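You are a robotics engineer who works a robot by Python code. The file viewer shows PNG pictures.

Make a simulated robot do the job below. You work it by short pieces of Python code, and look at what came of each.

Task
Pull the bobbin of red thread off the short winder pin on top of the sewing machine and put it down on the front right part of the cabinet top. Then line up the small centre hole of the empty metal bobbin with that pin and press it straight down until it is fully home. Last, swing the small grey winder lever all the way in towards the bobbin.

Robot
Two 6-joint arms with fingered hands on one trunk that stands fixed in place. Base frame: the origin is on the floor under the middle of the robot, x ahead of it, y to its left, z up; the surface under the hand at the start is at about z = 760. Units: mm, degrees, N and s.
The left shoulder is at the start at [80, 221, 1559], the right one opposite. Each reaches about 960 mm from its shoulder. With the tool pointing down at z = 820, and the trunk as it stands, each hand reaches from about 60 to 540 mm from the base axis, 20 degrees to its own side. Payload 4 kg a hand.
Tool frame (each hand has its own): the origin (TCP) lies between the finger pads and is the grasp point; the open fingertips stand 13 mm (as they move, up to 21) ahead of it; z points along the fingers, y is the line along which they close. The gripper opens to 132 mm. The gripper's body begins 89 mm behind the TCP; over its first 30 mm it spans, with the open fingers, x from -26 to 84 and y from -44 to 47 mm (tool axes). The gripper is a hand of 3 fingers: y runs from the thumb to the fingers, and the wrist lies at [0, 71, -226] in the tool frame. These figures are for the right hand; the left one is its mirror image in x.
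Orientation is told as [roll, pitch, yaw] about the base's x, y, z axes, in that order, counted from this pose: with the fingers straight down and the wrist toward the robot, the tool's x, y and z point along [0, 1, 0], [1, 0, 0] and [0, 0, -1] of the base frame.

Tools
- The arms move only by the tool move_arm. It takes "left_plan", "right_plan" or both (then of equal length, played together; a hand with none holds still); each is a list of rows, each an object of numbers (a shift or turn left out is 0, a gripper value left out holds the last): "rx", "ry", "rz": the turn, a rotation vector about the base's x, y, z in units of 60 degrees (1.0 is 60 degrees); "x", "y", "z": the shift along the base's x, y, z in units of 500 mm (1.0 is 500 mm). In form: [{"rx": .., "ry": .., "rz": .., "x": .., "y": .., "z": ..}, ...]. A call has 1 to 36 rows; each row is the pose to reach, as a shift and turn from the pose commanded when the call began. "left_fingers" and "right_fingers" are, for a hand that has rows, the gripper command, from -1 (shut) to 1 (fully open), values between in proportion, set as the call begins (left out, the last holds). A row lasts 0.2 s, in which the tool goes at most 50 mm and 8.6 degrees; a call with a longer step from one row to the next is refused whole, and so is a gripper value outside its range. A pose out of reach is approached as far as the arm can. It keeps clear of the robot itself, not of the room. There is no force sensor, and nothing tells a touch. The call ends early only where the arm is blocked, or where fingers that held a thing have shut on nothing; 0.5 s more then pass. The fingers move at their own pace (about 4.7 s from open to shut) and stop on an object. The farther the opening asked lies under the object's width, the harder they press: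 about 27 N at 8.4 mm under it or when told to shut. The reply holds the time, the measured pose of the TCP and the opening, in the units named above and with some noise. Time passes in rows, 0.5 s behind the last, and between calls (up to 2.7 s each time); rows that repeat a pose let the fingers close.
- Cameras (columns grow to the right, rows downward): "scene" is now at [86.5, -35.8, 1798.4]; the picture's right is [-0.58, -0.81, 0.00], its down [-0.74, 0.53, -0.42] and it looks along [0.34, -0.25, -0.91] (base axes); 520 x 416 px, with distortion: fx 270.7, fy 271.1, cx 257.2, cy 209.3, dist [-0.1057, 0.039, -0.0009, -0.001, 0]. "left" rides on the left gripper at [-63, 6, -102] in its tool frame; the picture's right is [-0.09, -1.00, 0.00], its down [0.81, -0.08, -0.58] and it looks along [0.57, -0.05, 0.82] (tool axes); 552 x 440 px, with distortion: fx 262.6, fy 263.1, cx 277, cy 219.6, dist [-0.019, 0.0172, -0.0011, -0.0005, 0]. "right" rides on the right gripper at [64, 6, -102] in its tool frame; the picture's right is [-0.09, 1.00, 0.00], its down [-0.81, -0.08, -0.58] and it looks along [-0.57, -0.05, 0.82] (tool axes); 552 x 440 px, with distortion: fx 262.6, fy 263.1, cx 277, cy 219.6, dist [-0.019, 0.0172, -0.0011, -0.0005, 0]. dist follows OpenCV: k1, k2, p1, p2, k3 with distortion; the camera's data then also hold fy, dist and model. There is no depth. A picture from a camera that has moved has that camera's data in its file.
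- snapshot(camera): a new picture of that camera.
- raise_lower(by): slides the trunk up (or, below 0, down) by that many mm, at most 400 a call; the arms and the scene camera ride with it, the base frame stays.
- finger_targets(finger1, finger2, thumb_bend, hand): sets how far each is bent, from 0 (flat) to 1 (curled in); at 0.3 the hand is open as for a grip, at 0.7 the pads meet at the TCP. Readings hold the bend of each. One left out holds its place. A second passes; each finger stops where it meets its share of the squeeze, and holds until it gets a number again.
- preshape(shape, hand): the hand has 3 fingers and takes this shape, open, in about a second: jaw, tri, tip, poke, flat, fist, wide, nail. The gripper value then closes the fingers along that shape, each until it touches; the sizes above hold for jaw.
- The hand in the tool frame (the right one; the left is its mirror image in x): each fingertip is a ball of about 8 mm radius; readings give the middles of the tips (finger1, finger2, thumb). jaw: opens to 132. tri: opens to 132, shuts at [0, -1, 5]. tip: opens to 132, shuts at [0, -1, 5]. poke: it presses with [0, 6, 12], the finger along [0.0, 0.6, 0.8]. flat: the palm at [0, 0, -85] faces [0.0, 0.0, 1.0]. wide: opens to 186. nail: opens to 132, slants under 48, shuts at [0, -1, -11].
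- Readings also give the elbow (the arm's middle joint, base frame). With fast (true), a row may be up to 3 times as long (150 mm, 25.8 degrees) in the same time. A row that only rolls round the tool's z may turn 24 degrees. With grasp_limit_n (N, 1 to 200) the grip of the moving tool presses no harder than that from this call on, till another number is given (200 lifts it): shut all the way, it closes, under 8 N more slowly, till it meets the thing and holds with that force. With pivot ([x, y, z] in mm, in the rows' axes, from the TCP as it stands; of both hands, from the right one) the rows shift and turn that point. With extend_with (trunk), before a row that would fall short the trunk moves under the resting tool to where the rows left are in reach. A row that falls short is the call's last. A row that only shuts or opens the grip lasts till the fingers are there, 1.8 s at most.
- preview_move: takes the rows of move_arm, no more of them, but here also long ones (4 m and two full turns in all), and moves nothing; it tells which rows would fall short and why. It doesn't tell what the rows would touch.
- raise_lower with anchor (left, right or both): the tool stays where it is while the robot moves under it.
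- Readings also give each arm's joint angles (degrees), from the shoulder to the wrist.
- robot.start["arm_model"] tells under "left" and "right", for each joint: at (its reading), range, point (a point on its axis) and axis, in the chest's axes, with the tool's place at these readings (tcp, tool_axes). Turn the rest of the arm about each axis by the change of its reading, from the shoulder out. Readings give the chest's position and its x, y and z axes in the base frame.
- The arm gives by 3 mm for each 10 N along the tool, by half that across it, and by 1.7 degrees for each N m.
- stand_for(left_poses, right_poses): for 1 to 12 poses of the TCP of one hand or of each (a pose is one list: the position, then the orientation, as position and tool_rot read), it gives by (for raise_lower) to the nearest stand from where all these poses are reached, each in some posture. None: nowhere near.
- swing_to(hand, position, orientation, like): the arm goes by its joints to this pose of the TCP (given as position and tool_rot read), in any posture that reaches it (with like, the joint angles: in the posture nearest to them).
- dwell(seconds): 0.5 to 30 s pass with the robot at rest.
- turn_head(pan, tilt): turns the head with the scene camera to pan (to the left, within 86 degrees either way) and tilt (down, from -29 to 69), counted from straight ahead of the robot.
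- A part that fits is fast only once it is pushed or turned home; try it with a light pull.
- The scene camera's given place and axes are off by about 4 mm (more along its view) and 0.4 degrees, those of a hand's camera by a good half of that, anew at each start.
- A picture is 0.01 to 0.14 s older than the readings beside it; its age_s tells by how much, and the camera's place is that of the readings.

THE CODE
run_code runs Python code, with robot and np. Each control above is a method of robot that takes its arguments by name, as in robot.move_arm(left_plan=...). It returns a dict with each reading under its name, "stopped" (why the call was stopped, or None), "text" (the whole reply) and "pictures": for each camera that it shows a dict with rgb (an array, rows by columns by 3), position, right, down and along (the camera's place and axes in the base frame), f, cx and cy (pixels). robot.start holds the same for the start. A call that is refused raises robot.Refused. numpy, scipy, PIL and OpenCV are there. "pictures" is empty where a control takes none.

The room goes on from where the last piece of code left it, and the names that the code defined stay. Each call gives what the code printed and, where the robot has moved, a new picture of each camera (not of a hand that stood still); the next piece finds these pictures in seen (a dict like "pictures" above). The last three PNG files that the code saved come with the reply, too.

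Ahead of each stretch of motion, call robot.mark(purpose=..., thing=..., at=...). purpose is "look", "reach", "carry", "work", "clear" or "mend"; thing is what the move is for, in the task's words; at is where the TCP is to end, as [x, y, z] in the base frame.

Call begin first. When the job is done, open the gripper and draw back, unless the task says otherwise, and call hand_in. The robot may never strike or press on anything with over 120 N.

Request:
begin()

```text
The code runs in /workdir/runs/start0.
time: 0.0
left_position: [599.3, 221.6, 941.0]
left_tool_rot: [0.1, 0.1, 0.0]
left_finger_gap: 131.7
left_shape: jaw
left_bend: [0.3, 0.3, 0.3]
left_fingertips: [[-11.9, 73.7, 4.9], [11.9, 74.1, 4.7], [0.6, -75.1, 4.2]]
left_joint angles: [0.0, 38.8, 0.0, 37.0, 0.0, -115.7, 0.0]
left_elbow: [342.7, 219.9, 1290.6]
right_position: [600.9, -220.6, 942.5]
right_tool_rot: [-0.1, 0.1, 0.0]
right_finger_gap: 132.0
right_shape: jaw
right_bend: [0.3, 0.3, 0.3]
right_fingertips: [[12.0, 74.8, 4.9], [-12.2, 73.7, 4.8], [0.0, -75.2, 4.2]]
right_joint angles: [0.0, 38.8, 0.0, 37.2, 0.0, -115.9, 0.0]
right_elbow: [345.1, -219.2, 1291.9]
trunk travel left (down, up): [-811.0, 29.0]
chest position: [5.3, 0.3, 1558.4]
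chest axes: [[1.0, 0.0, -0.0036], [0.0, 1.0, 0.0], [0.0036, 0.0, 1.0]]
head pan, tilt: [-35.6, 64.8]
at 0 s; pictures: scene, right, left
```

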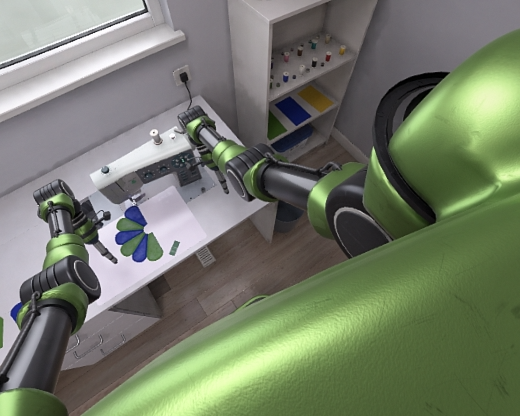

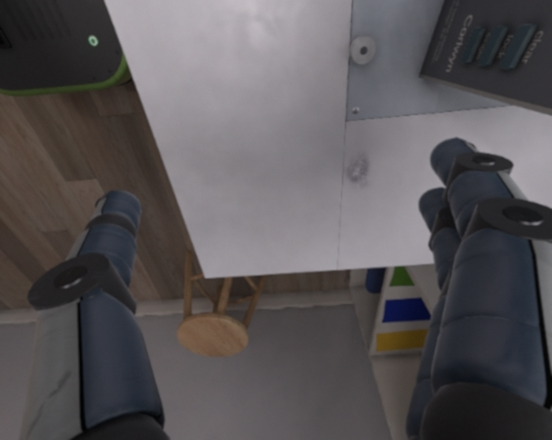

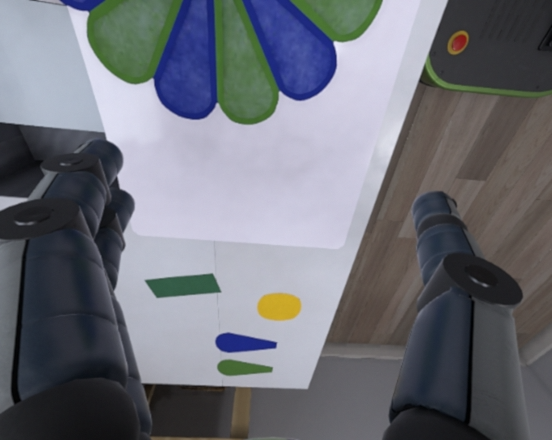

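```python
import numpy as np, cv2
from PIL import Image
s=robot.start
for k,v in s.items():
    if k not in('pictures',): print(k, v)
for k,p in s['pictures'].items():
    print(k,{a:(b if a!='rgb' else b.shape) for a,b in p.items()})
def crop(p,x0,y0,x1,y1,sc,name):
    im=Image.fromarray(p['rgb'] if isinstance(p,dict) else p).crop((x0,y0,x1,y1))
    im=im.resize((int((x1-x0)*sc),int((y1-y0)*sc)),Image.BICUBIC); im.save(name)
crop(s['pictures']['scene'],70,90,270,270,5,'a.png')
```

```text
stopped None
text time: 0.0
left_position: [599.3, 221.6, 941.0]
left_tool_rot: [0.1, 0.1, 0.0]
left_finger_gap: 131.7
left_shape: jaw
left_bend: [0.3, 0.3, 0.3]
left_fingertips: [[-11.9, 73.7, 4.9], [11.9, 74.1, 4.7], [0.6, -75.1, 4.2]]
left_joint angles: [0.0, 38.8, 0.0, 37.0, 0.0, -115.7, 0.0]
left_elbow: [342.7, 219.9, 1290.6]
right_position: [600.9, -220.6, 942.5]
right_tool_rot: [-0.1, 0.1, 0.0]
right_finger_gap: 132.0
right_shape: jaw
right_bend: [0.3, 0.3, 0.3]
right_fingertips: [[12.0, 74.8, 4.9], [-12.2, 73.7, 4.8], [0.0, -75.2, 4.2]]
right_joint angles: [0.0, 38.8, 0.0, 37.2, 0.0, -115.9, 0.0]
right_elbow: [345.1, -219.2, 1291.9]
trunk travel left (down, up): [-811.0, 29.0]
chest position: [5.3, 0.3, 1558.4]
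chest axes: [[1.0, 0.0, -0.0036], [0.0, 1.0, 0.0], [0.0036, 0.0, 1.0]]
head pan, tilt: [-35.6, 64.8]
time 0.0
left_position [599.3, 221.6, 941.0]
left_tool_rot [0.1, 0.1, 0.0]
left_finger_gap 131.7
left_shape jaw
left_bend [0.3, 0.3, 0.3]
left_fingertips [[-11.9, 73.7, 4.9], [11.9, 74.1, 4.7], [0.6, -75.1, 4.2]]
left_joint angles [0.0, 38.8, 0.0, 37.0, 0.0, -115.7, 0.0]
left_elbow [342.7, 219.9, 1290.6]
right_position [600.9, -220.6, 942.5]
right_tool_rot [-0.1, 0.1, 0.0]
right_finger_gap 132.0
right_shape jaw
right_bend [0.3, 0.3, 0.3]
right_fingertips [[12.0, 74.8, 4.9], [-12.2, 73.7, 4.8], [0.0, -75.2, 4.2]]
right_joint angles [0.0, 38.8, 0.0, 37.2, 0.0, -115.9, 0.0]
right_elbow [345.1, -219.2, 1291.9]
trunk travel left (down, up) [-811.0, 29.0]
chest position [5.3, 0.3, 1558.4]
chest axes [[1.0, 0.0, -0.0036], [0.0, 1.0, 0.0], [0.0036, 0.0, 1.0]]
head pan, tilt [-35.6, 64.8]
arm_model {'left': {'at': [0.0, 38.85, 0.0, 36.99, 0.0, -115.71, 0.0], 'range': [[-107.0, 107.0], [-66.0, 124.0], [0.0, 0.0], [2.0, 147.0], [-164.0, 164.0], [-115.0, 115.0], [-172.0, 172.0]], 'point': [[74.0, 220.9, 104.0], [74.4, 220.9, 0.4], [145.3, 220.9, -87.0], [340.1, 220.9, -266.9], [437.2, 220.9, -330.1], [662.9, 220.9, -386.2], [618.2, 220.9, -440.1]], 'axis': [[-0.0036, 0.0, 1.0], [0.0, -1.0, 0.0], [0.0, 0.0, 0.0], [0.0, -1.0, 0.0], [-0.9705, 0.0, 0.2411], [0.0, -1.0, 0.0], [0.6382, 0.0, 0.7698]], 'slides': [False, False, False, False, False, False, False], 'tcp': [593.5, 220.9, -612.2], 'tool_axes': [[-0.0001, 1.0, 0.0], [1.0, 0.0001, 0.0059], [0.0059, 0.0, -1.0]]}, 'right': {'at': [0.0, 38.8, 0.0, 37.21, 0.0, -115.87, 0.0], 'range': [[-107.0, 107.0], [-66.0, 124.0], [0.0, 0.0], [2.0, 147.0], [-164.0, 164.0], [-115.0, 115.0], [-172.0, 172.0]], 'point': [[74.0, -220.8, 104.0], [74.4, -220.8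, 0.4], [145.2, -220.8, -87.0], [339.9, -220.8, -267.1], [437.1, -220.8, -330.1], [663.0, -220.8, -385.5], [618.3, -220.8, -439.4]], 'axis': [[0.0036, 0.0, -1.0], [0.0, -1.0, 0.0], [0.0, 0.0, 0.0], [0.0, -1.0, 0.0], [0.9712, 0.0, -0.2384], [0.0, -1.0, 0.0001], [-0.6382, -0.0001, -0.7698]], 'slides': [False, False, False, False, False, False, False], 'tcp': [593.6, -220.8, -611.5], 'tool_axes': [[0.0, 1.0, -0.0001], [1.0, 0.0, 0.0059], [0.0059, -0.0001, -1.0]]}}
scene {'position': array([  86.5,  -35.8, 1798.4]), 'right': array([-0.5823, -0.813 ,  0.0021]), 'down': array([-0.7371,  0.5269, -0.4231]), 'along': array([ 0.3429, -0.2479, -0.9061]), 'f': 270.7, 'cx': 257.2, 'cy': 209.3, 'fy': 271.1, 'dist': array([-0.1057,  0.039 , -0.0009, -0.001 ,  0.    ]), 'model': 'radial', 'age_s': 0.019, 'rgb': (416, 520, 3)}
right {'position': array([ 606. , -157.5, 1045.1]), 'right': array([ 0.9957, -0.0926, -0.0025]), 'down': array([-0.0744, -0.8152,  0.5744]), 'along': array([-0.0552, -0.5717, -0.8187]), 'f': 262.6, 'cx': 277.0, 'cy': 219.6, 'fy': 263.1, 'dist': array([-0.019 ,  0.0172, -0.0011, -0.0005,  0.    ]), 'model': 'radial', 'age_s': 0.036, 'rgb': (440, 552, 3)}
left {'position': array([ 604.9,  156.7, 1044.9]), 'right': array([-0.9957, -0.093 ,  0.0012]), 'down': array([-0.0753,  0.8147,  0.5749]), 'along': array([-0.0544,  0.5724, -0.8182]), 'f': 262.6, 'cx': 277.0, 'cy': 219.6, 'fy': 263.1, 'dist': array([-0.019 ,  0.0172, -0.0011, -0.0005,  0.    ]), 'model': 'radial', 'age_s': 0.046, 'rgb': (440, 552, 3)}
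at 0 s; pictures: a.png
```

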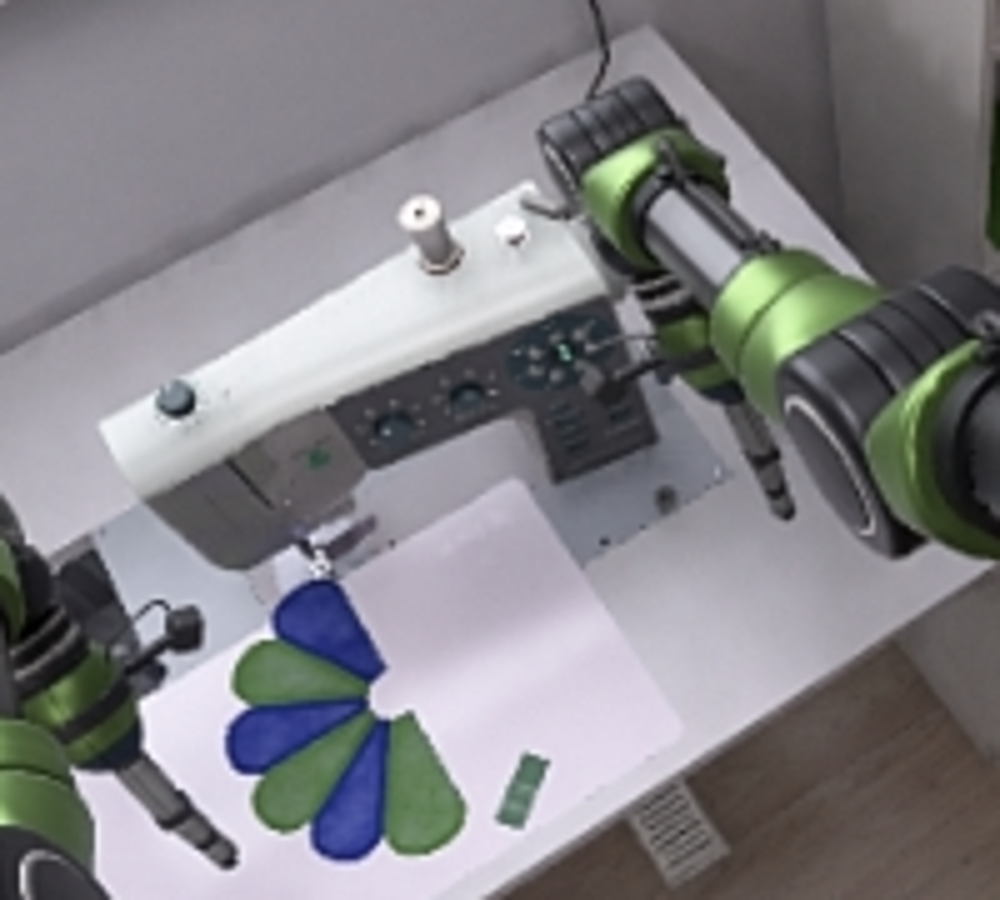

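```python
from scipy.spatial.transform import Rotation as Rot
def Kof(p): return np.array([[p['f'],0,p['cx']],[0,p.get('fy',p['f']),p['cy']],[0,0,1.]])
def Rof(p): return np.array([p['right'],p['down'],p['along']],float)
def ray(p,u,v):
    n=cv2.undistortPointsIter(np.array([[[u,v]]],float),Kof(p),np.array(p['dist'],float),None,None,(3,100,1e-10))[0,0]
    d=Rof(p).T@np.array([n[0],n[1],1.]); return np.array(p['position'],float),d/np.linalg.norm(d)
def onz(p,u,v,z):
    o,d=ray(p,u,v); return o+d*(z-o[2])/d[2]
def proj(p,X):
    X=np.atleast_2d(np.array(X,float)); c=(X-np.array(p['position']))@Rof(p).T
    return cv2.projectPoints(c,np.zeros(3),np.zeros(3),Kof(p),np.array(p['dist'],float))[0][:,0]
def tri(obs):
    A=np.zeros((3,3));b=np.zeros(3)
    for p,u,v in obs:
        o,d=ray(p,u,v);M=np.eye(3)-np.outer(d,d);A+=M;b+=M@o
    X=np.linalg.solve(A,b)
    return X,[np.round(proj(p,X)[0]-[u,v],2) for p,u,v in obs]
np.set_printoptions(precision=2,suppress=True)
S0=s['pictures']['scene'];R0=s['pictures']['right'];L0=s['pictures']['left']
print(tri([(S0,70+667/5-.5,90+497/5-.5),(R0,363,49)]))
print(tri([(S0,70+718/5-.5,90+471/5-.5),(R0,355.5,110)]))
print(onz(R0,204,277,760),onz(R0,105,0,760),onz(R0,435,263,760))
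crop(R0,320,10,420,130,8,'b.png')
robot.mark(purpose='look',thing='sewing machine winder',at=[600.9,-220.6,942.5])
r=robot.turn_head(pan=-10,tilt=52)
print(r['text'])
S1=robot.snapshot(camera='scene')['pictures']['scene']
print({a:b for a,b in S1.items() if a!='rgb'})
crop(S1,180,140,340,300,6,'a.png')
```

```text
(array([ 667.66, -173.38,  813.96]), [array([-0.47,  0.16]), array([-0.94,  3.2 ])])
(array([ 670.55, -221.74,  799.78]), [array([-0.68,  0.72]), array([0.71, 4.9 ])])
[ 462.34 -455.76  760.  ] [ 464.34 -120.87  760.  ] [ 816.56 -457.83  760.  ]
time: 1.3
left_position: [599.3, 221.5, 941.3]
left_tool_rot: [0.1, 0.1, 0.0]
left_finger_gap: 131.7
left_shape: jaw
left_bend: [0.3, 0.3, 0.3]
left_fingertips: [[-11.9, 73.7, 4.9], [11.9, 74.1, 4.7], [0.6, -75.1, 4.2]]
left_joint angles: [0.0, 38.9, 0.0, 36.9, 0.0, -115.7, 0.0]
left_elbow: [344.0, 222.2, 1290.7]
right_position: [601.0, -220.8, 942.8]
right_tool_rot: [-0.1, 0.1, 0.0]
right_finger_gap: 132.0
right_shape: jaw
right_bend: [0.3, 0.3, 0.3]
right_fingertips: [[12.0, 74.8, 4.9], [-12.2, 73.7, 4.8], [0.0, -75.2, 4.2]]
right_joint angles: [0.0, 38.9, 0.0, 37.1, 0.0, -115.9, 0.0]
right_elbow: [345.1, -219.2, 1291.9]
trunk travel left (down, up): [-811.0, 29.0]
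chest position: [5.2, 0.3, 1558.4]
chest axes: [[1.0, 0.0, -0.0036], [0.0, 1.0, 0.0], [0.0036, 0.0, 1.0]]
head pan, tilt: [-10.0, 51.9]
{'position': array([ 111.3,  -13.2, 1813.8]), 'right': array([-0.17, -0.98,  0.  ]), 'down': array([-0.78,  0.14, -0.61]), 'along': array([ 0.6 , -0.11, -0.79]), 'f': 270.7, 'cx': 257.2, 'cy': 209.3, 'fy': 271.1, 'dist': array([-0.11,  0.04, -0.  , -0.  ,  0.  ]), 'model': 'radial', 'age_s': 0.018}
at 1 s; pictures: scene, b.png, a.png
```

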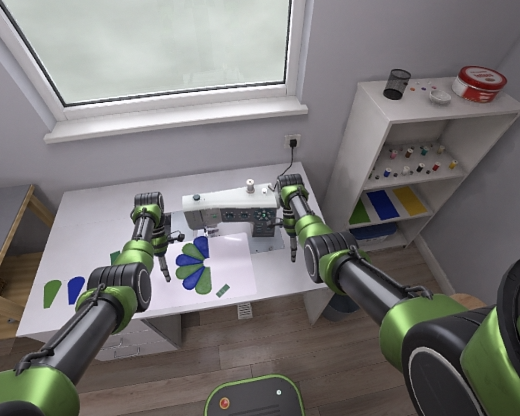

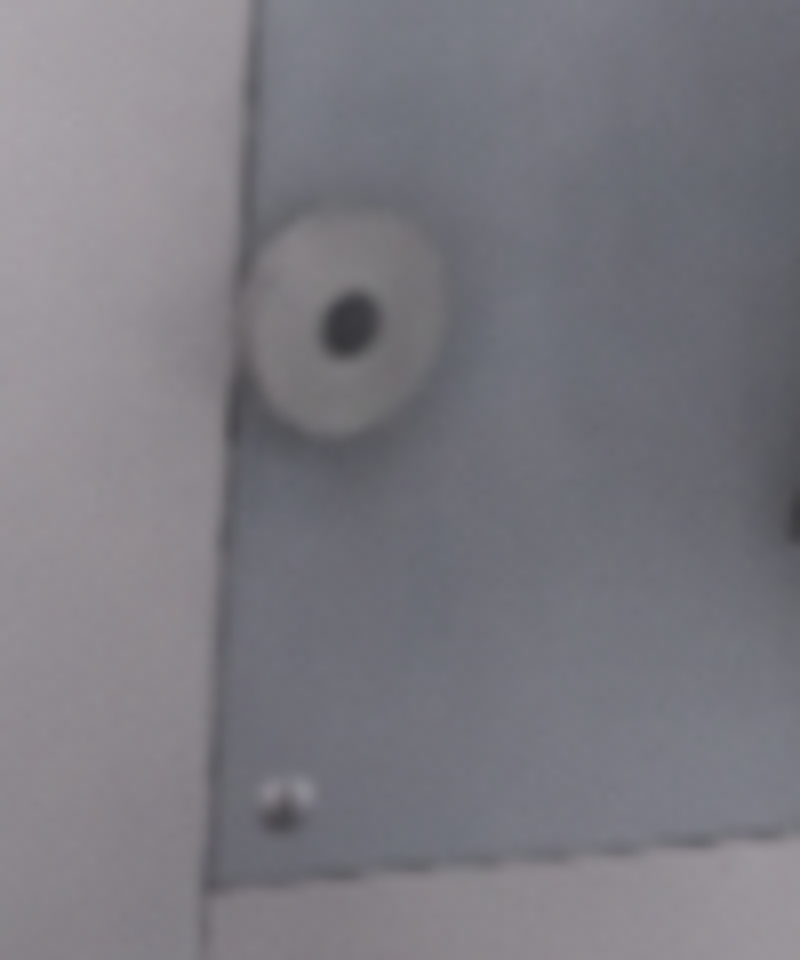

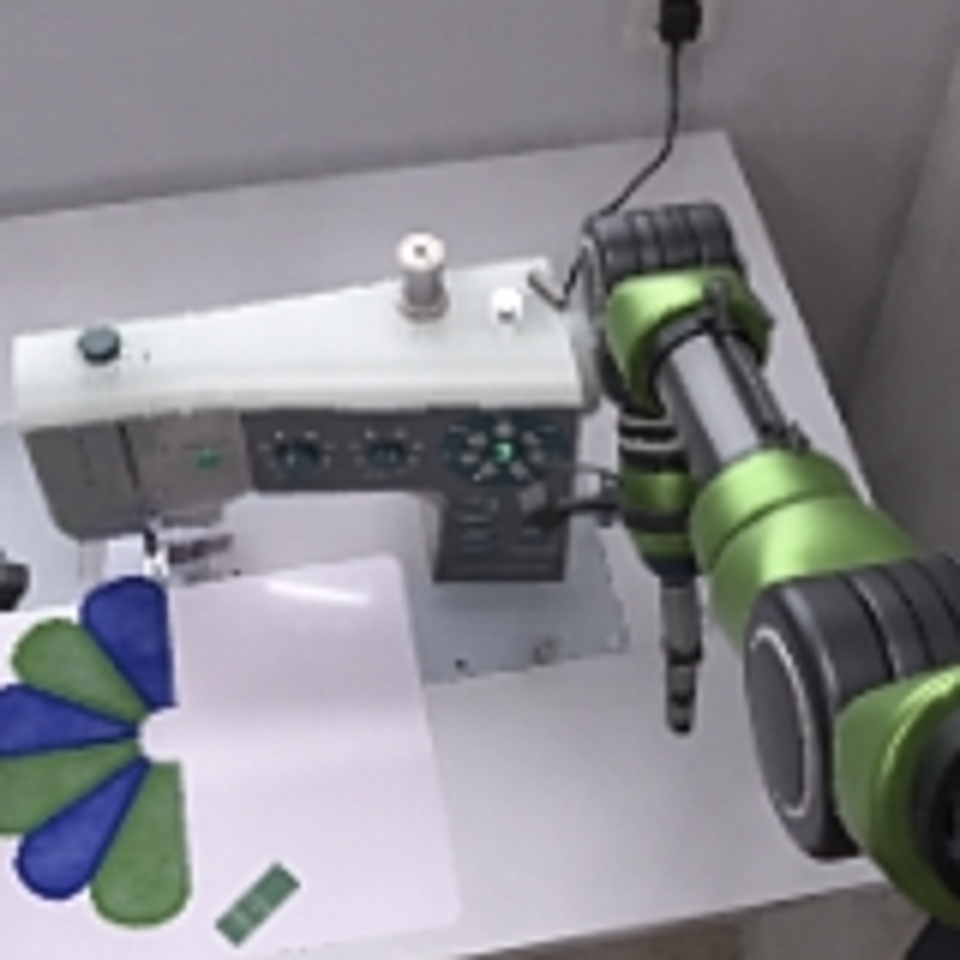

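```python
def snap(cam,n=6):
    ps=[robot.snapshot(camera=cam) for i in range(n)]
    pp=[q['pictures'][cam] for q in ps]
    p=dict(pp[-1]); p['rgb']=np.mean([q['rgb'] for q in pp],0).round().astype(np.uint8)
    p['rgbf']=np.mean([q['rgb'] for q in pp],0)
    for k in('position','right','down','along'): p[k]=np.mean([q[k] for q in pp],0)
    p['rd']={k:np.mean([q[k] for q in ps],0) for k in ps[0] if k.startswith(('right_','left_')) and 'shape' not in k}
    return p
S1=snap('scene',10)
print(S1['rd'])
crop(S1,240,170,290,215,18,'a.png')
crop(S0,145,115,195,160,18,'b.png')
for z in (980,1000,1020,1040,1060,1080): print(z,onz(S1,264,190.3,z),onz(S0,171.8,135.5,z))
print('pillar base',onz(S1,180+437/6,140+580/6,760),onz(S1,180+563/6,140+580/6,760),onz(R0,420,75,760))
print('bobbin',onz(S1,180+545/6-.5,140+650/6-.5,770),onz(R0,363.3,50,770))
print('screw',onz(S1,180+622/6-.5,140+638/6-.5,760),onz(R0,355.3,110,760))
print('corner',onz(S1,180+724/6-.5,140+131/6-.5,760),onz(S1,17,337,760),onz(S1,64,192,760), onz(L0,308,388,760))
print(robot.snapshot(camera='scene')['text'])
```

```text
{}
980 [ 842.59 -170.71  980.  ] [ 846.64 -173.64  980.  ]
1000 [ 825.04 -166.93 1000.  ] [ 828.06 -170.27 1000.  ]
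1020 [ 807.5  -163.15 1020.  ] [ 809.49 -166.9  1020.  ]
1040 [ 789.96 -159.38 1040.  ] [ 790.91 -163.53 1040.  ]
1060 [ 772.42 -155.6  1060.  ] [ 772.33 -160.16 1060.  ]
1080 [ 754.88 -151.82 1080.  ] [ 753.76 -156.8  1080.  ]
pillar base [ 765.56 -108.53  760.  ] [ 748.87 -203.24  760.  ] [ 739.12 -200.85  760.  ]
bobbin [ 688.85 -174.15  770.  ] [ 680.32 -174.84  770.  ]
screw [ 694.32 -234.36  760.  ] [ 679.7 -227.2  760. ]
corner [1219.39 -459.78  760.  ] [469.92 847.96 760.  ] [1215.87  859.01  760.  ] [463.86 848.64 760.  ]
taken
at 1 s; pictures: a.png, b.png
```

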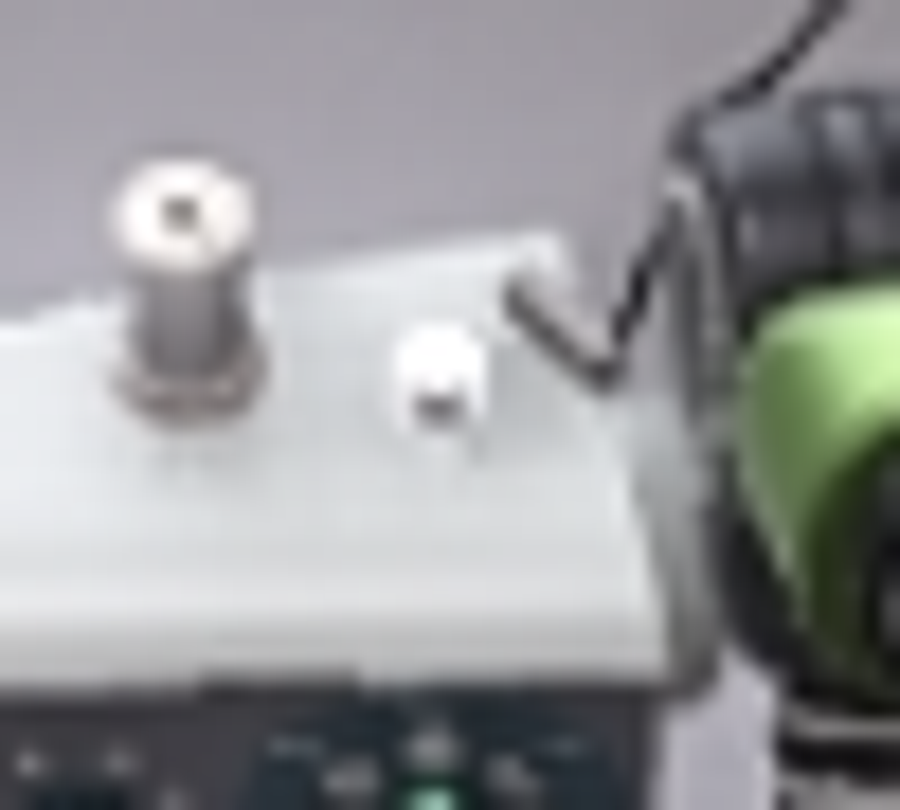

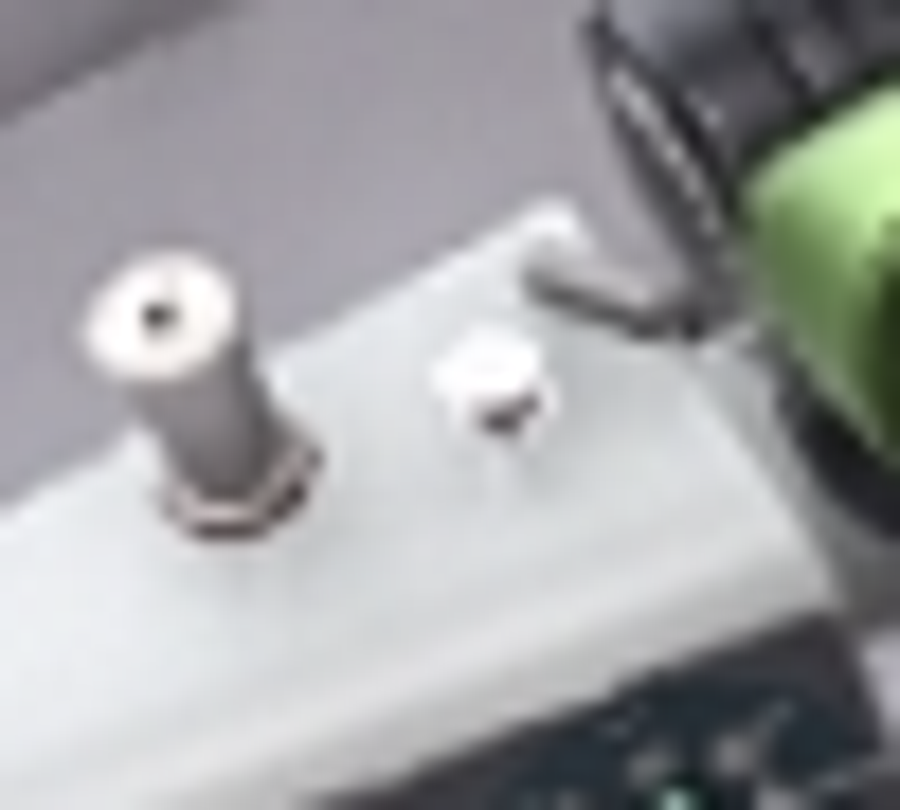

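```python
from scipy.optimize import least_squares
AM=s['arm_model']['right']
B0=np.array([[0,1,0],[1,0,0],[0,0,-1.]]).T
def toolR(rpy): return Rot.from_euler('xyz',rpy,degrees=True).as_matrix()@B0
def rpyof(R): return Rot.from_matrix(R@B0.T).as_euler('xyz',degrees=True)
CA=np.array(s['chest axes']).T
def fk(q,cz=1558.4,full=False):
    R=np.eye(3);t=np.zeros(3);pts=[]
    for i in range(7):
        a=np.array(AM['axis'][i]);p=np.array(AM['point'][i]);pts.append(R@p+t)
        if np.linalg.norm(a)<.5: continue
        Ri=Rot.from_rotvec(a/np.linalg.norm(a)*np.radians(q[i]-AM['at'][i])).as_matrix()
        t=R@(p-Ri@p)+t;R=R@Ri
    c=np.array([5.3,.3,cz])
    P=CA@(R@np.array(AM['tcp'])+t)+c;T=CA@R@np.array(AM['tool_axes']).T
    if full: return P,T,[CA@p+c for p in pts]
    return P,T
idx=[0,1,3,4,5,6]
lo=np.array([AM['range'][i][0] for i in idx])-1;hi=np.array([AM['range'][i][1] for i in idx])+1
def ik(P,T,q0,cz=1558.4):
    def f(x):
        q=np.zeros(7);q[idx]=x;p,t=fk(q,cz)
        return np.r_[p-P,300*Rot.from_matrix(t@T.T).as_rotvec()]
    r=least_squares(f,np.clip(np.array(q0)[idx],lo+.01,hi-.01),bounds=(lo,hi))
    q=np.zeros(7);q[idx]=r.x;return q,np.linalg.norm(r.fun)
print(fk(s['right_joint angles']))
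for cz in (1558,1450,1380,1300):
  for yaw in (110,135,150,165,180,-165,-135):
    out=[]
    for P in ([795,-160,1040],[680,-175,773],[560,-330,773]):
        best=min((ik(np.array(P),toolR([0,0,yaw]),[0,50,0,50,a,-50,b],cz) for a,b in((30,120),(-30,-120),(30,-120),(-30,120))),key=lambda z:round(z[1],1))
        out.append(f"{np.round(best[0][idx]).astype(int)} e{best[1]:.0f}")
    print(cz,yaw,*out)
for yaw in (135,160,180):
    print(robot.stand_for(right_poses=[[795,-160,1040,0,0,yaw],[795,-160,1100,0,0,yaw],[680,-175,773,0,0,yaw],[560,-330,773,0,0,yaw]])['text'])
```

```text
(array([ 596.52, -220.5 ,  944.76]), array([[-0.,  1.,  0.],
       [ 1., -0., -0.],
       [-0.,  0., -1.]]))
1558 110 [-10  61  12 138  68  95] e33 [-10  39  12 128  50 115] e79 [  5  33  12 121  43 109] e2
1558 135 [ -9  61  12 140  53  74] e12 [ -9  38  12 121  35 100] e64 [   8   22   34  -49  -31 -106] e0
1558 150 [  -8   60   12  -35  -44 -123] e2 [ -8  38  12 119  25  90] e56 [  10   19   38  -35  -23 -132] e0
1558 165 [  -7   53   28  -20  -44 -148] e0 [ -7  37  12 122  15  73] e51 [  12   18   39   -5  -18 -173] e0
1558 180 [  -5   51   32   -5  -43 -172] e0 [  -5   37   12  -24   -7 -152] e48 [ 15  19  39  28 -21 142] e0
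1558 -165 [ -4  51  31  11 -43 164] e0 [ -3  37  12  46 -10 125] e49 [ 17  21  35  46 -28 112] e0
1558 -135 [ -1  60  12  37 -47 116] e5 [  0  38  12  61 -29  85] e59 [ 20  34  12  58 -43  71] e2
1450 110 [-10  69  12 139  77  88] e4 [-11  46  12 133  59 106] e17 [  5  14  66 141  66  77] e0
1450 135 [  -9   55   40  -33  -73 -122] e0 [-10  50   2 126  40  94] e0 [   8   10   72  -30  -52 -130] e0
1450 150 [  -8   52   48  -25  -68 -139] e0 [  -9   34   34  -37  -41 -119] e0 [  10    8   73  -18  -45 -151] e0
1450 165 [  -7   49   52  -15  -64 -156] e0 [  -7   31   39  -25  -35 -142] e0 [  11    8   74   -5  -42 -173] e8
1450 180 [  -6   48   54   -5  -63 -173] e4 [  -5   30   42   -6  -32 -171] e0 [ 15   8  74  14 -44 158] e0
1450 -165 [ -4  49  54   8 -63 168] e0 [ -3  30  41  14 -33 158] e0 [ 17   9  72  27 -49 136] e0
1450 -135 [ -1  53  46  28 -70 133] e0 [  0  36  30  41 -44 110] e0 [ 20  14  66  40 -67 103] e0
1380 110 [ -10   66   30  -39  -89 -102] e0 [-11  38  40 -41 -75 -89] e0 [  5  12  81 143  76  68] e0
1380 135 [  -9   57   49  -32  -81 -128] e0 [ -10   31   53  -36  -63 -114] e0 [   8    8   86  -26  -63 -137] e0
1380 150 [  -8   54   55  -24  -77 -143] e0 [  -9   28   57  -29  -56 -131] e0 [  10    7   87  -15  -57 -156] e0
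1380 165 [  -7   52   59  -14  -74 -159] e0 [  -7   26   61  -18  -50 -151] e0 [  11    6   88   -5  -54 -173] e12
1380 180 [  -6   51   60   -5  -72 -173] e8 [  -5   25   62   -5  -47 -173] e1 [ 15   6  88  12 -56 162] e0
1380 -165 [ -4  51  60   8 -72 169] e0 [ -3  25  62  10 -48 164] e0 [ 17   8  86  23 -61 142] e0
1380 -135 [ -1  55  53  27 -78 138] e0 [  0  29  56  33 -58 124] e0 [ 20  12  80  37 -76 111] e0
1300 110 [ -10   69   37  -40  -97 -108] e0 [ -11   34   60  -39  -87 -100] e0 [   5   13   93  -36  -87 -119] e0
1300 135 [  -9   62   53  -32  -89 -132] e0 [ -10   29   69  -33  -75 -123] e0 [   8    9   98  -24  -74 -143] e0
1300 150 [  -8   59   59  -24  -85 -147] e0 [  -9   27   73  -26  -68 -138] e0 [  10    8  100  -14  -70 -160] e0
1300 165 [  -7   57   62  -14  -82 -161] e0 [  -7   25   75  -16  -63 -156] e0 [  11    7  100   -5  -67 -173] e16
1300 180 [  -6   57   64   -5  -81 -173] e11 [  -5   24   76   -5  -61 -173] e5 [ 15   7 100  10 -69 165] e0
1300 -165 [ -4  57  64   7 -81 170] e0 [ -3  24  76   9 -61 166] e0 [ 17   9  98  21 -73 148] e0
1300 -135 [ -1  60  57  27 -86 142] e0 [  0  27  71  29 -71 132] e0 [ 20  13  93  36 -87 119] e0
by: -300.0
by: -300.0
by: None
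at 1 s; pictures: scene
```

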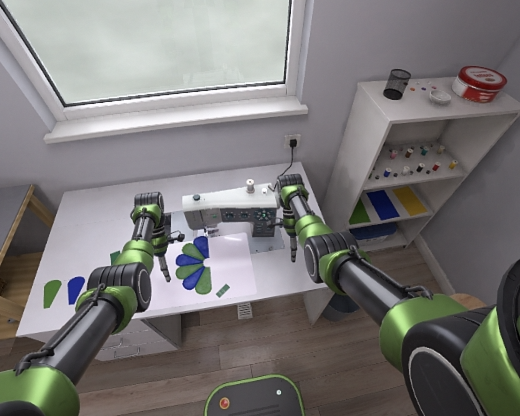

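```python
CMD={'P':np.array([601.,-220.8,942.7]),'R':toolR([0,0,0])}
def rows_of(poses):
    rows=[]
    for P,R in poses:
        d=(np.array(P)-CMD['P'])/500; rv=Rot.from_matrix(R@CMD['R'].T).as_rotvec(degrees=True)/60
        rows.append(dict(x=float(d[0]),y=float(d[1]),z=float(d[2]),rx=float(rv[0]),ry=float(rv[1]),rz=float(rv[2])))
    return rows
LAST={}
def show(r):
    print('t',r['time'],'stopped',r['stopped'],'P',r['right_position'],'rot',r['right_tool_rot'],'gap',r['right_finger_gap'],'bend',r['right_bend'],'\n tips',r['right_fingertips'],'q',r['right_joint angles'],'chest',r['chest position'],'cmd',CMD['P'],rpyof(CMD['R']))
def go(poses,gap=None,**kw):
    if gap is not None: kw['right_fingers']=float(np.clip(gap/66-1,-1,1))
    r=robot.move_arm(right_plan=rows_of(poses),**kw)
    CMD['P']=np.array(poses[-1][0],float);CMD['R']=poses[-1][1]
    LAST['r']=r;show(r)
    if r['stopped']: print(r['text'])
    return r
def ease(n,a=.25):
    t=np.arange(1,n+1)/n; v=1/(1-a)
    return np.where(t<a,v*t*t/(2*a),np.where(t>1-a,1-v*(1-t)**2/(2*a),v*(t-a/2)))
def bez(C,t):
    C=[np.array(c,float) for c in C]
    while len(C)>1: C=[(1-t)*a+t*b for a,b in zip(C[:-1],C[1:])]
    return C[0]
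def chk(poses,q,cz):
    pp,pr=CMD['P'],CMD['R']
    for P,R in poses:
        q,e=ik(P,R,q,cz);print(np.round(P),np.round(rpyof(R)),np.round(q[idx]),round(e,1),'step',round(np.linalg.norm(P-pp),1),round(np.degrees(Rot.from_matrix(R@pr.T).magnitude()),1));pp,pr=P,R
P0=CMD['P']
C=[P0,P0+[0,0,0],[600,-220,950],[600,-218,1200],[740,-215,1250]]
poses=[(bez(C,t),toolR([0,0,-160*t])) for t in ease(24,.18)]
chk(poses,s['right_joint angles'],1558.4)
print(robot.preview_move(right_plan=rows_of(poses))['text'])
```

```text
[ 601. -221.  943.] [ 0.  0. -1.] [   0.   41.   33.    1. -114.    1.] 0.0 step 0.0 0.9
[ 601. -221.  943.] [ 0.  0. -4.] [   0.   41.   33.    2. -114.    3.] 0.0 step 0.0 2.8
[ 601. -221.  943.] [ 0.  0. -8.] [   1.   41.   34.    5. -114.    8.] 0.0 step 0.2 4.7
[ 601. -221.  944.] [  0.   0. -15.] [   2.   40.   35.    9. -114.   14.] 0.0 step 0.9 6.6
[ 601. -221.  946.] [  0.   0. -23.] [   3.   39.   38.   14. -114.   22.] 0.0 step 2.3 8.0
[ 601. -221.  950.] [  0.   0. -31.] [   4.   37.   42.   19. -114.   30.] 0.0 step 4.2 8.1
[ 601. -220.  957.] [  0.   0. -39.] [   4.   35.   46.   24. -114.   38.] 0.0 step 6.5 8.1
[ 602. -220.  966.] [  0.   0. -47.] [   5.   33.   51.   28. -113.   47.] 0.0 step 9.0 8.1
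[ 603. -220.  978.] [  0.   0. -56.] [   6.   31.   56.   32. -112.   55.] 0.0 step 11.8 8.1
[ 604. -220.  992.] [  0.   0. -64.] [   6.   29.   62.   35. -111.   64.] 0.0 step 14.5 8.1
[ 606. -220. 1009.] [  0.   0. -72.] [   7.   28.   67.   38. -110.   73.] 0.0 step 17.3 8.1
[ 609. -219. 1029.] [  0.   0. -80.] [   7.   27.   72.   40. -108.   82.] 0.0 step 19.9 8.1
[ 613. -219. 1051.] [  0.   0. -88.] [   7.   26.   77.   41. -106.   91.] 0.0 step 22.3 8.1
[ 619. -219. 1075.] [  0.   0. -96.] [   7.   26.   81.   41. -104.  100.] 0.0 step 24.4 8.1
[ 625. -218. 1100.] [   0.    0. -104.] [   7.   26.   85.   41. -101.  109.] 0.0 step 26.2 8.1
[ 634. -218. 1126.] [   0.    0. -113.] [  7.  27.  88.  39. -99. 118.] 0.0 step 27.5 8.1
[ 645. -218. 1152.] [   0.    0. -121.] [  6.  29.  90.  36. -98. 126.] 0.0 step 28.3 8.1
[ 659. -217. 1177.] [   0.    0. -129.] [  6.  31.  90.  33. -96. 134.] 0.0 step 28.7 8.1
[ 675. -217. 1201.] [   0.    0. -137.] [  5.  34.  90.  28. -94. 142.] 0.0 step 28.8 8.1
[ 694. -216. 1222.] [   0.    0. -145.] [  4.  37.  88.  24. -92. 149.] 0.0 step 28.3 8.0
[ 713. -216. 1236.] [   0.    0. -152.] [  3.  40.  85.  20. -90. 155.] 0.0 step 23.3 6.6
[ 727. -215. 1245.] [   0.    0. -156.] [  2.  42.  82.  16. -88. 159.] 0.0 step 16.9 4.7
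[ 737. -215. 1249.] [   0.    0. -159.] [  2.  44.  80.  14. -87. 161.] 0.0 step 10.3 2.8
[ 740. -215. 1250.] [   0.    0. -160.] [  2.  44.  80.  14. -86. 162.] 0.0 step 3.5 0.9
every row is in reach
right fingertips at the last pose, as now bent (base frame): [[672.0, -252.0, 1246.0], [664.0, -229.0, 1246.0], [808.0, -189.0, 1247.0]]
at 1 s; pictures: scene
```

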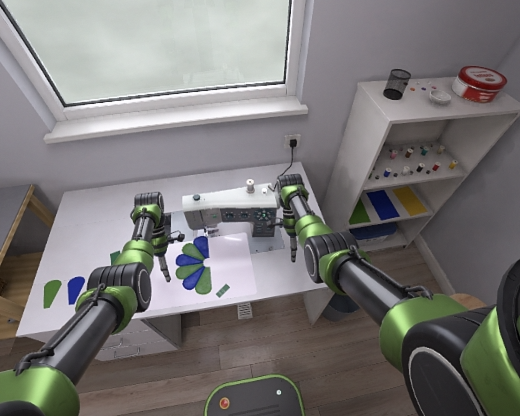

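```python
C=[P0,P0+[0,0,0],[600,-220,960],[600,-218,1190],[745,-210,1225]]
poses=[(bez(C,t),toolR([0,0,-160*t])) for t in ease(24,.18)]
robot.mark(purpose='reach',thing='bobbin of red thread',at=[795,-160,1040])
r=go(poses,gap=46)
def snap(cam,n=6):
    ps=[robot.snapshot(camera=cam) for i in range(n)]
    pp=[q['pictures'][cam] for q in ps]
    p=dict(pp[-1]); p['rgbf']=np.mean([q['rgb'] for q in pp],0); p['rgb']=p['rgbf'].round().astype(np.uint8)
    for k in('position','right','down','along'): p[k]=np.mean([q[k] for q in pp],0)
    p['sd']=np.std([q['position'] for q in pp],0)
    return p
R1=snap('right');print(R1['position'],R1['sd'])
crop(R1,0,0,552,440,2,'a.png')
```

```text
t 7.3 stopped None P [742.6, -209.0, 1225.3] rot [-0.1, -0.2, -159.9] gap 45.7 bend [0.56, 0.56, 0.56] 
 tips [[11.9, 30.7, 5.0], [-12.2, 30.9, 4.6], [0.6, -32.2, 3.8]] q [1.2, 42.5, 0.0, 79.2, 13.6, -83.8, 161.9] chest [5.6, 0.3, 1558.4] cmd [ 745. -210. 1225.] [   0.    0. -160.]
[ 758.8 -271.1 1330.7] [0. 0. 0.]
at 7 s; pictures: scene, right, a.png
```

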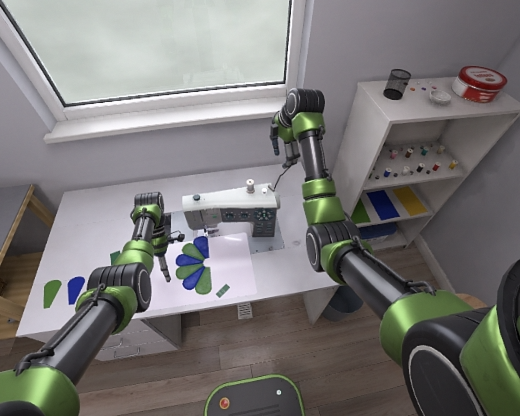

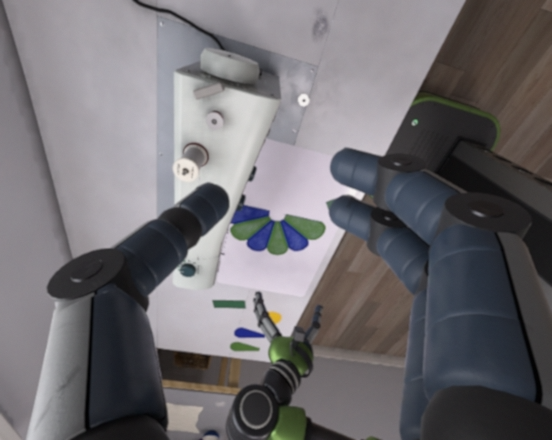

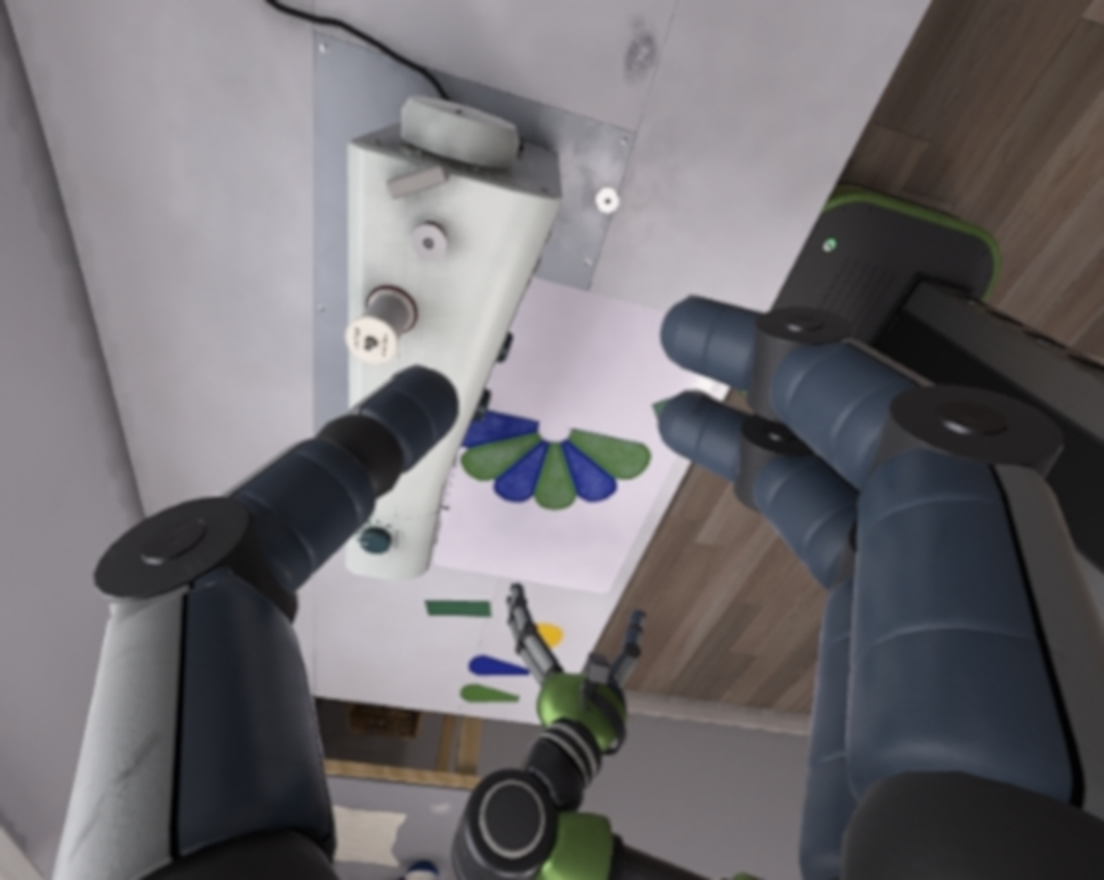

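```python
crop(R1,165,45,285,185,7,'a.png')
crop(R1,280,55,330,145,10,'b.png')
print('metal',tri([(R0,363.3,50),(R1,303.5,100)]))
print('screw',tri([(R0,355.3,110),(R1,312.3,70.5)]))
print('bedcorner',tri([(R0,345.5,120.7),(R1,317,65)]))
print('red',tri([(S1,264,190,),(S0,171.6,135.2),(R1,213.7,120.5)]))
print('spool top',tri([(S1,249.5,181.2,),(S0,153.3,132),(R1,185,171)]))
```

```text
metal (array([ 679.7 , -178.55,  765.26]), [array([-2.5 ,  4.71]), array([-1.35,  1.57])])
screw (array([ 678.75, -231.65,  754.64]), [array([-2.47,  3.34]), array([-1.67,  1.43])])
bedcorner (array([ 671.41, -243.1 ,  746.46]), [array([-1.83,  2.3 ]), array([-1.32,  1.01])])
red (array([ 811.28, -168.29, 1015.86]), [array([1.08, 0.13]), array([0.61, 0.57]), array([-3.66,  4.06])])
spool top (array([ 831.89, -114.49, 1051.83]), [array([1.15, 0.59]), array([0.39, 0.57]), array([-4.43,  3.71])])
at 7 s; pictures: a.png, b.png
```

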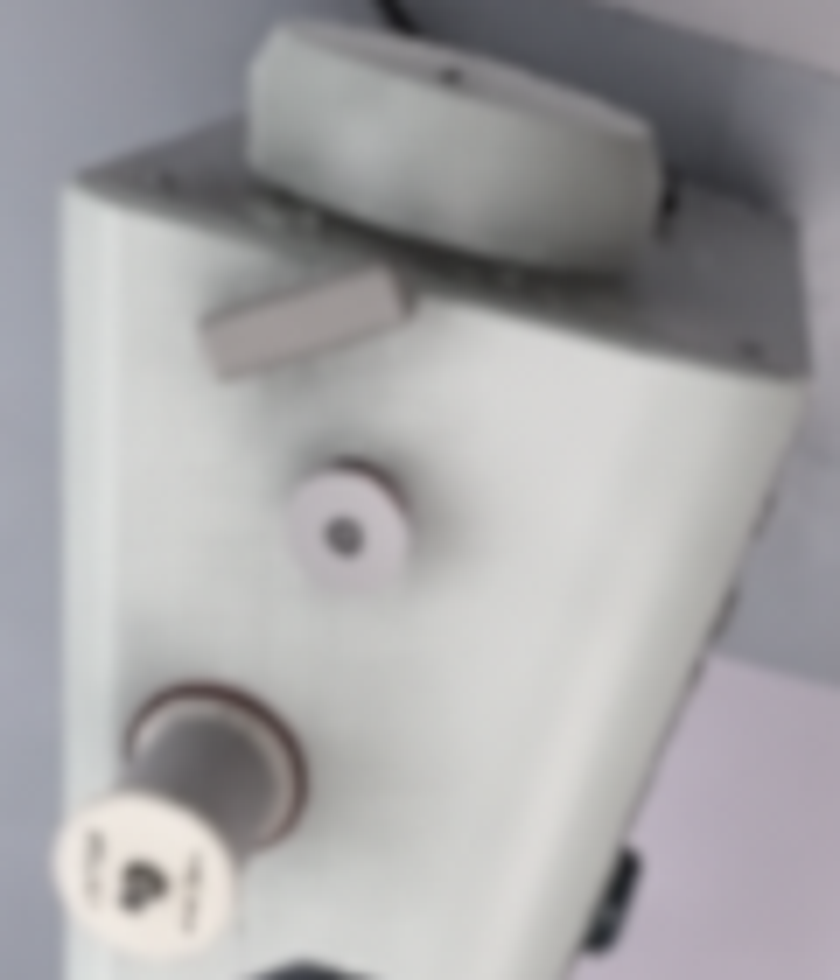

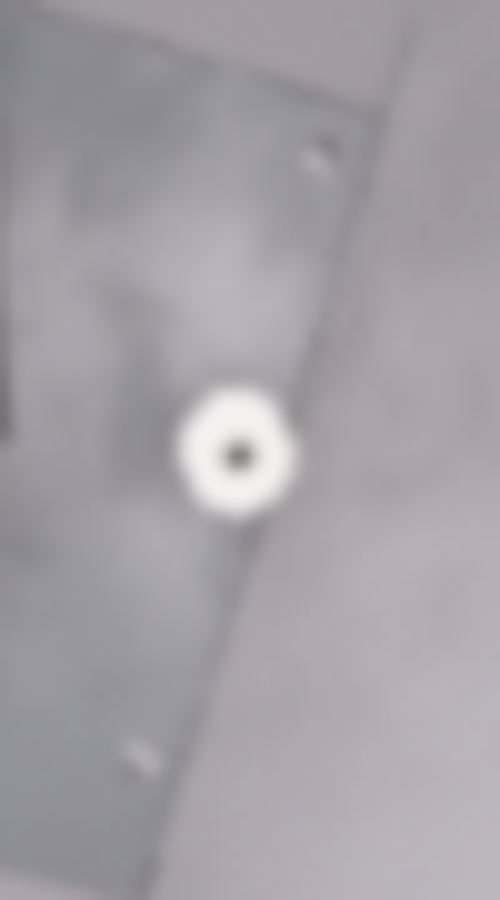

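```python
np.set_printoptions(precision=4,suppress=True)
for p in (r['pictures'].get('right'),R1,seen['right'],snap('right',1),snap('right',1)):
    if p is not None: print(p['position'],p['right'],p['down'],p['along'],p['age_s'])
q=robot.snapshot(camera='right');print(q.keys(), q['text'])
print(fk(r['right_joint angles']))
import os;print(os.listdir('.'))
a=snap('right',1);b=snap('right',1);print(np.std(a['rgbf']-b['rgbf']))
Rt=toolR(s['right_tool_rot']);print(Rt.T@(R0['position']-s['right_position']),Rof(R0)@Rt)
Rt=toolR(r['right_tool_rot']);print(Rt.T@(R1['position']-r['right_position']),Rof(R1)@Rt)
```

```text
[ 758.8 -271.1 1330.7] [-0.9668 -0.2556  0.0041] [-0.2066  0.7908  0.5761] [-0.1506  0.5561 -0.8174] 0.026
[ 758.8 -271.1 1330.7] [-0.9668 -0.2556  0.0041] [-0.2066  0.7908  0.5761] [-0.1506  0.5561 -0.8174] 0.026
[ 758.8 -271.1 1330.7] [-0.9668 -0.2556  0.0041] [-0.2066  0.7908  0.5761] [-0.1506  0.5561 -0.8174] 0.026
[ 758.8 -271.1 1330.7] [-0.9668 -0.2556  0.0041] [-0.2066  0.7908  0.5761] [-0.1506  0.5561 -0.8174] 0.026
dict_keys(['stopped', 'text', 'taken', 'pictures']) taken
(array([ 738.4508, -208.5504, 1229.5479]), array([[ 0.3434, -0.9392,  0.0009],
       [-0.9392, -0.3434,  0.0004],
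       [-0.0001, -0.0009, -1.    ]]))
['now.json', '.link', '.new', 'a.png', '.mark', '.shown', 'printed.txt', 'pics', 'b.png']
3.7315644741555722
[  62.9208    4.9209 -102.7187] [[-0.0926  0.9957  0.0009]
 [-0.8162 -0.0754 -0.5728]
 [-0.5703 -0.0538  0.8198]]
[  63.701     6.4958 -105.4893] [[-0.0922  0.9958 -0.0005]
 [-0.8146 -0.0757 -0.5749]
 [-0.5726 -0.0525  0.8182]]
at 7 s; pictures: none, as the robot has not moved
```

```python
np.set_printoptions(precision=2,suppress=True)
R1['rd']=r;R0['rd']=s
robot.mark(purpose='reach',thing='bobbin of red thread',at=[812,-168,1015])
r=robot.raise_lower(by=-115);CMD['P']=CMD['P']+[0,0,-115];show(r);print(r['text'])
R2=snap('right');R2['rd']=r
Rt=toolR(r['right_tool_rot']);print(R2['position'],Rt.T@(R2['position']-r['right_position']))
crop(R2,0,0,552,440,2,'a.png')
```

```text
t 9.4 stopped None P [743.0, -209.9, 1111.7] rot [-0.1, -0.2, -159.9] gap 45.7 bend [0.56, 0.56, 0.56] 
 tips [[11.9, 30.7, 5.0], [-12.2, 30.9, 4.6], [0.6, -32.2, 3.8]] q [1.3, 42.5, 0.0, 79.1, 13.6, -83.8, 161.8] chest [5.0, -0.9, 1444.3] cmd [ 745. -210. 1110.] [   0.    0. -160.]
time: 9.4
left_position: [600.2, 221.0, 827.7]
left_tool_rot: [0.1, 0.2, 0.0]
left_finger_gap: 131.7
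left_shape: jaw
left_bend: [0.3, 0.3, 0.3]
left_fingertips: [[-11.9, 73.7, 4.9], [11.9, 74.1, 4.7], [0.6, -75.1, 4.2]]
left_joint angles: [0.0, 38.9, 0.0, 36.9, 0.0, -115.7, 0.0]
left_elbow: [345.6, 220.0, 1174.5]
right_position: [743.0, -209.9, 1111.7]
right_tool_rot: [-0.1, -0.2, -159.9]
right_finger_gap: 45.7
right_shape: jaw
right_bend: [0.56, 0.56, 0.56]
right_fingertips: [[11.9, 30.7, 5.0], [-12.2, 30.9, 4.6], [0.6, -32.2, 3.8]]
right_joint angles: [1.3, 42.5, 0.0, 79.1, 13.6, -83.8, 161.8]
right_elbow: [364.0, -228.3, 1193.2]
trunk travel left (down, up): [-696.0, 144.0]
chest position: [5.0, -0.9, 1444.3]
chest axes: [[1.0, 0.0, -0.0034], [0.0, 1.0, 0.0], [0.0034, 0.0, 1.0]]
head pan, tilt: [-10.0, 51.9]
[ 757.4 -272.9 1214.2] [  63.93    8.49 -102.58]
at 9 s; pictures: scene, right, left, a.png
```

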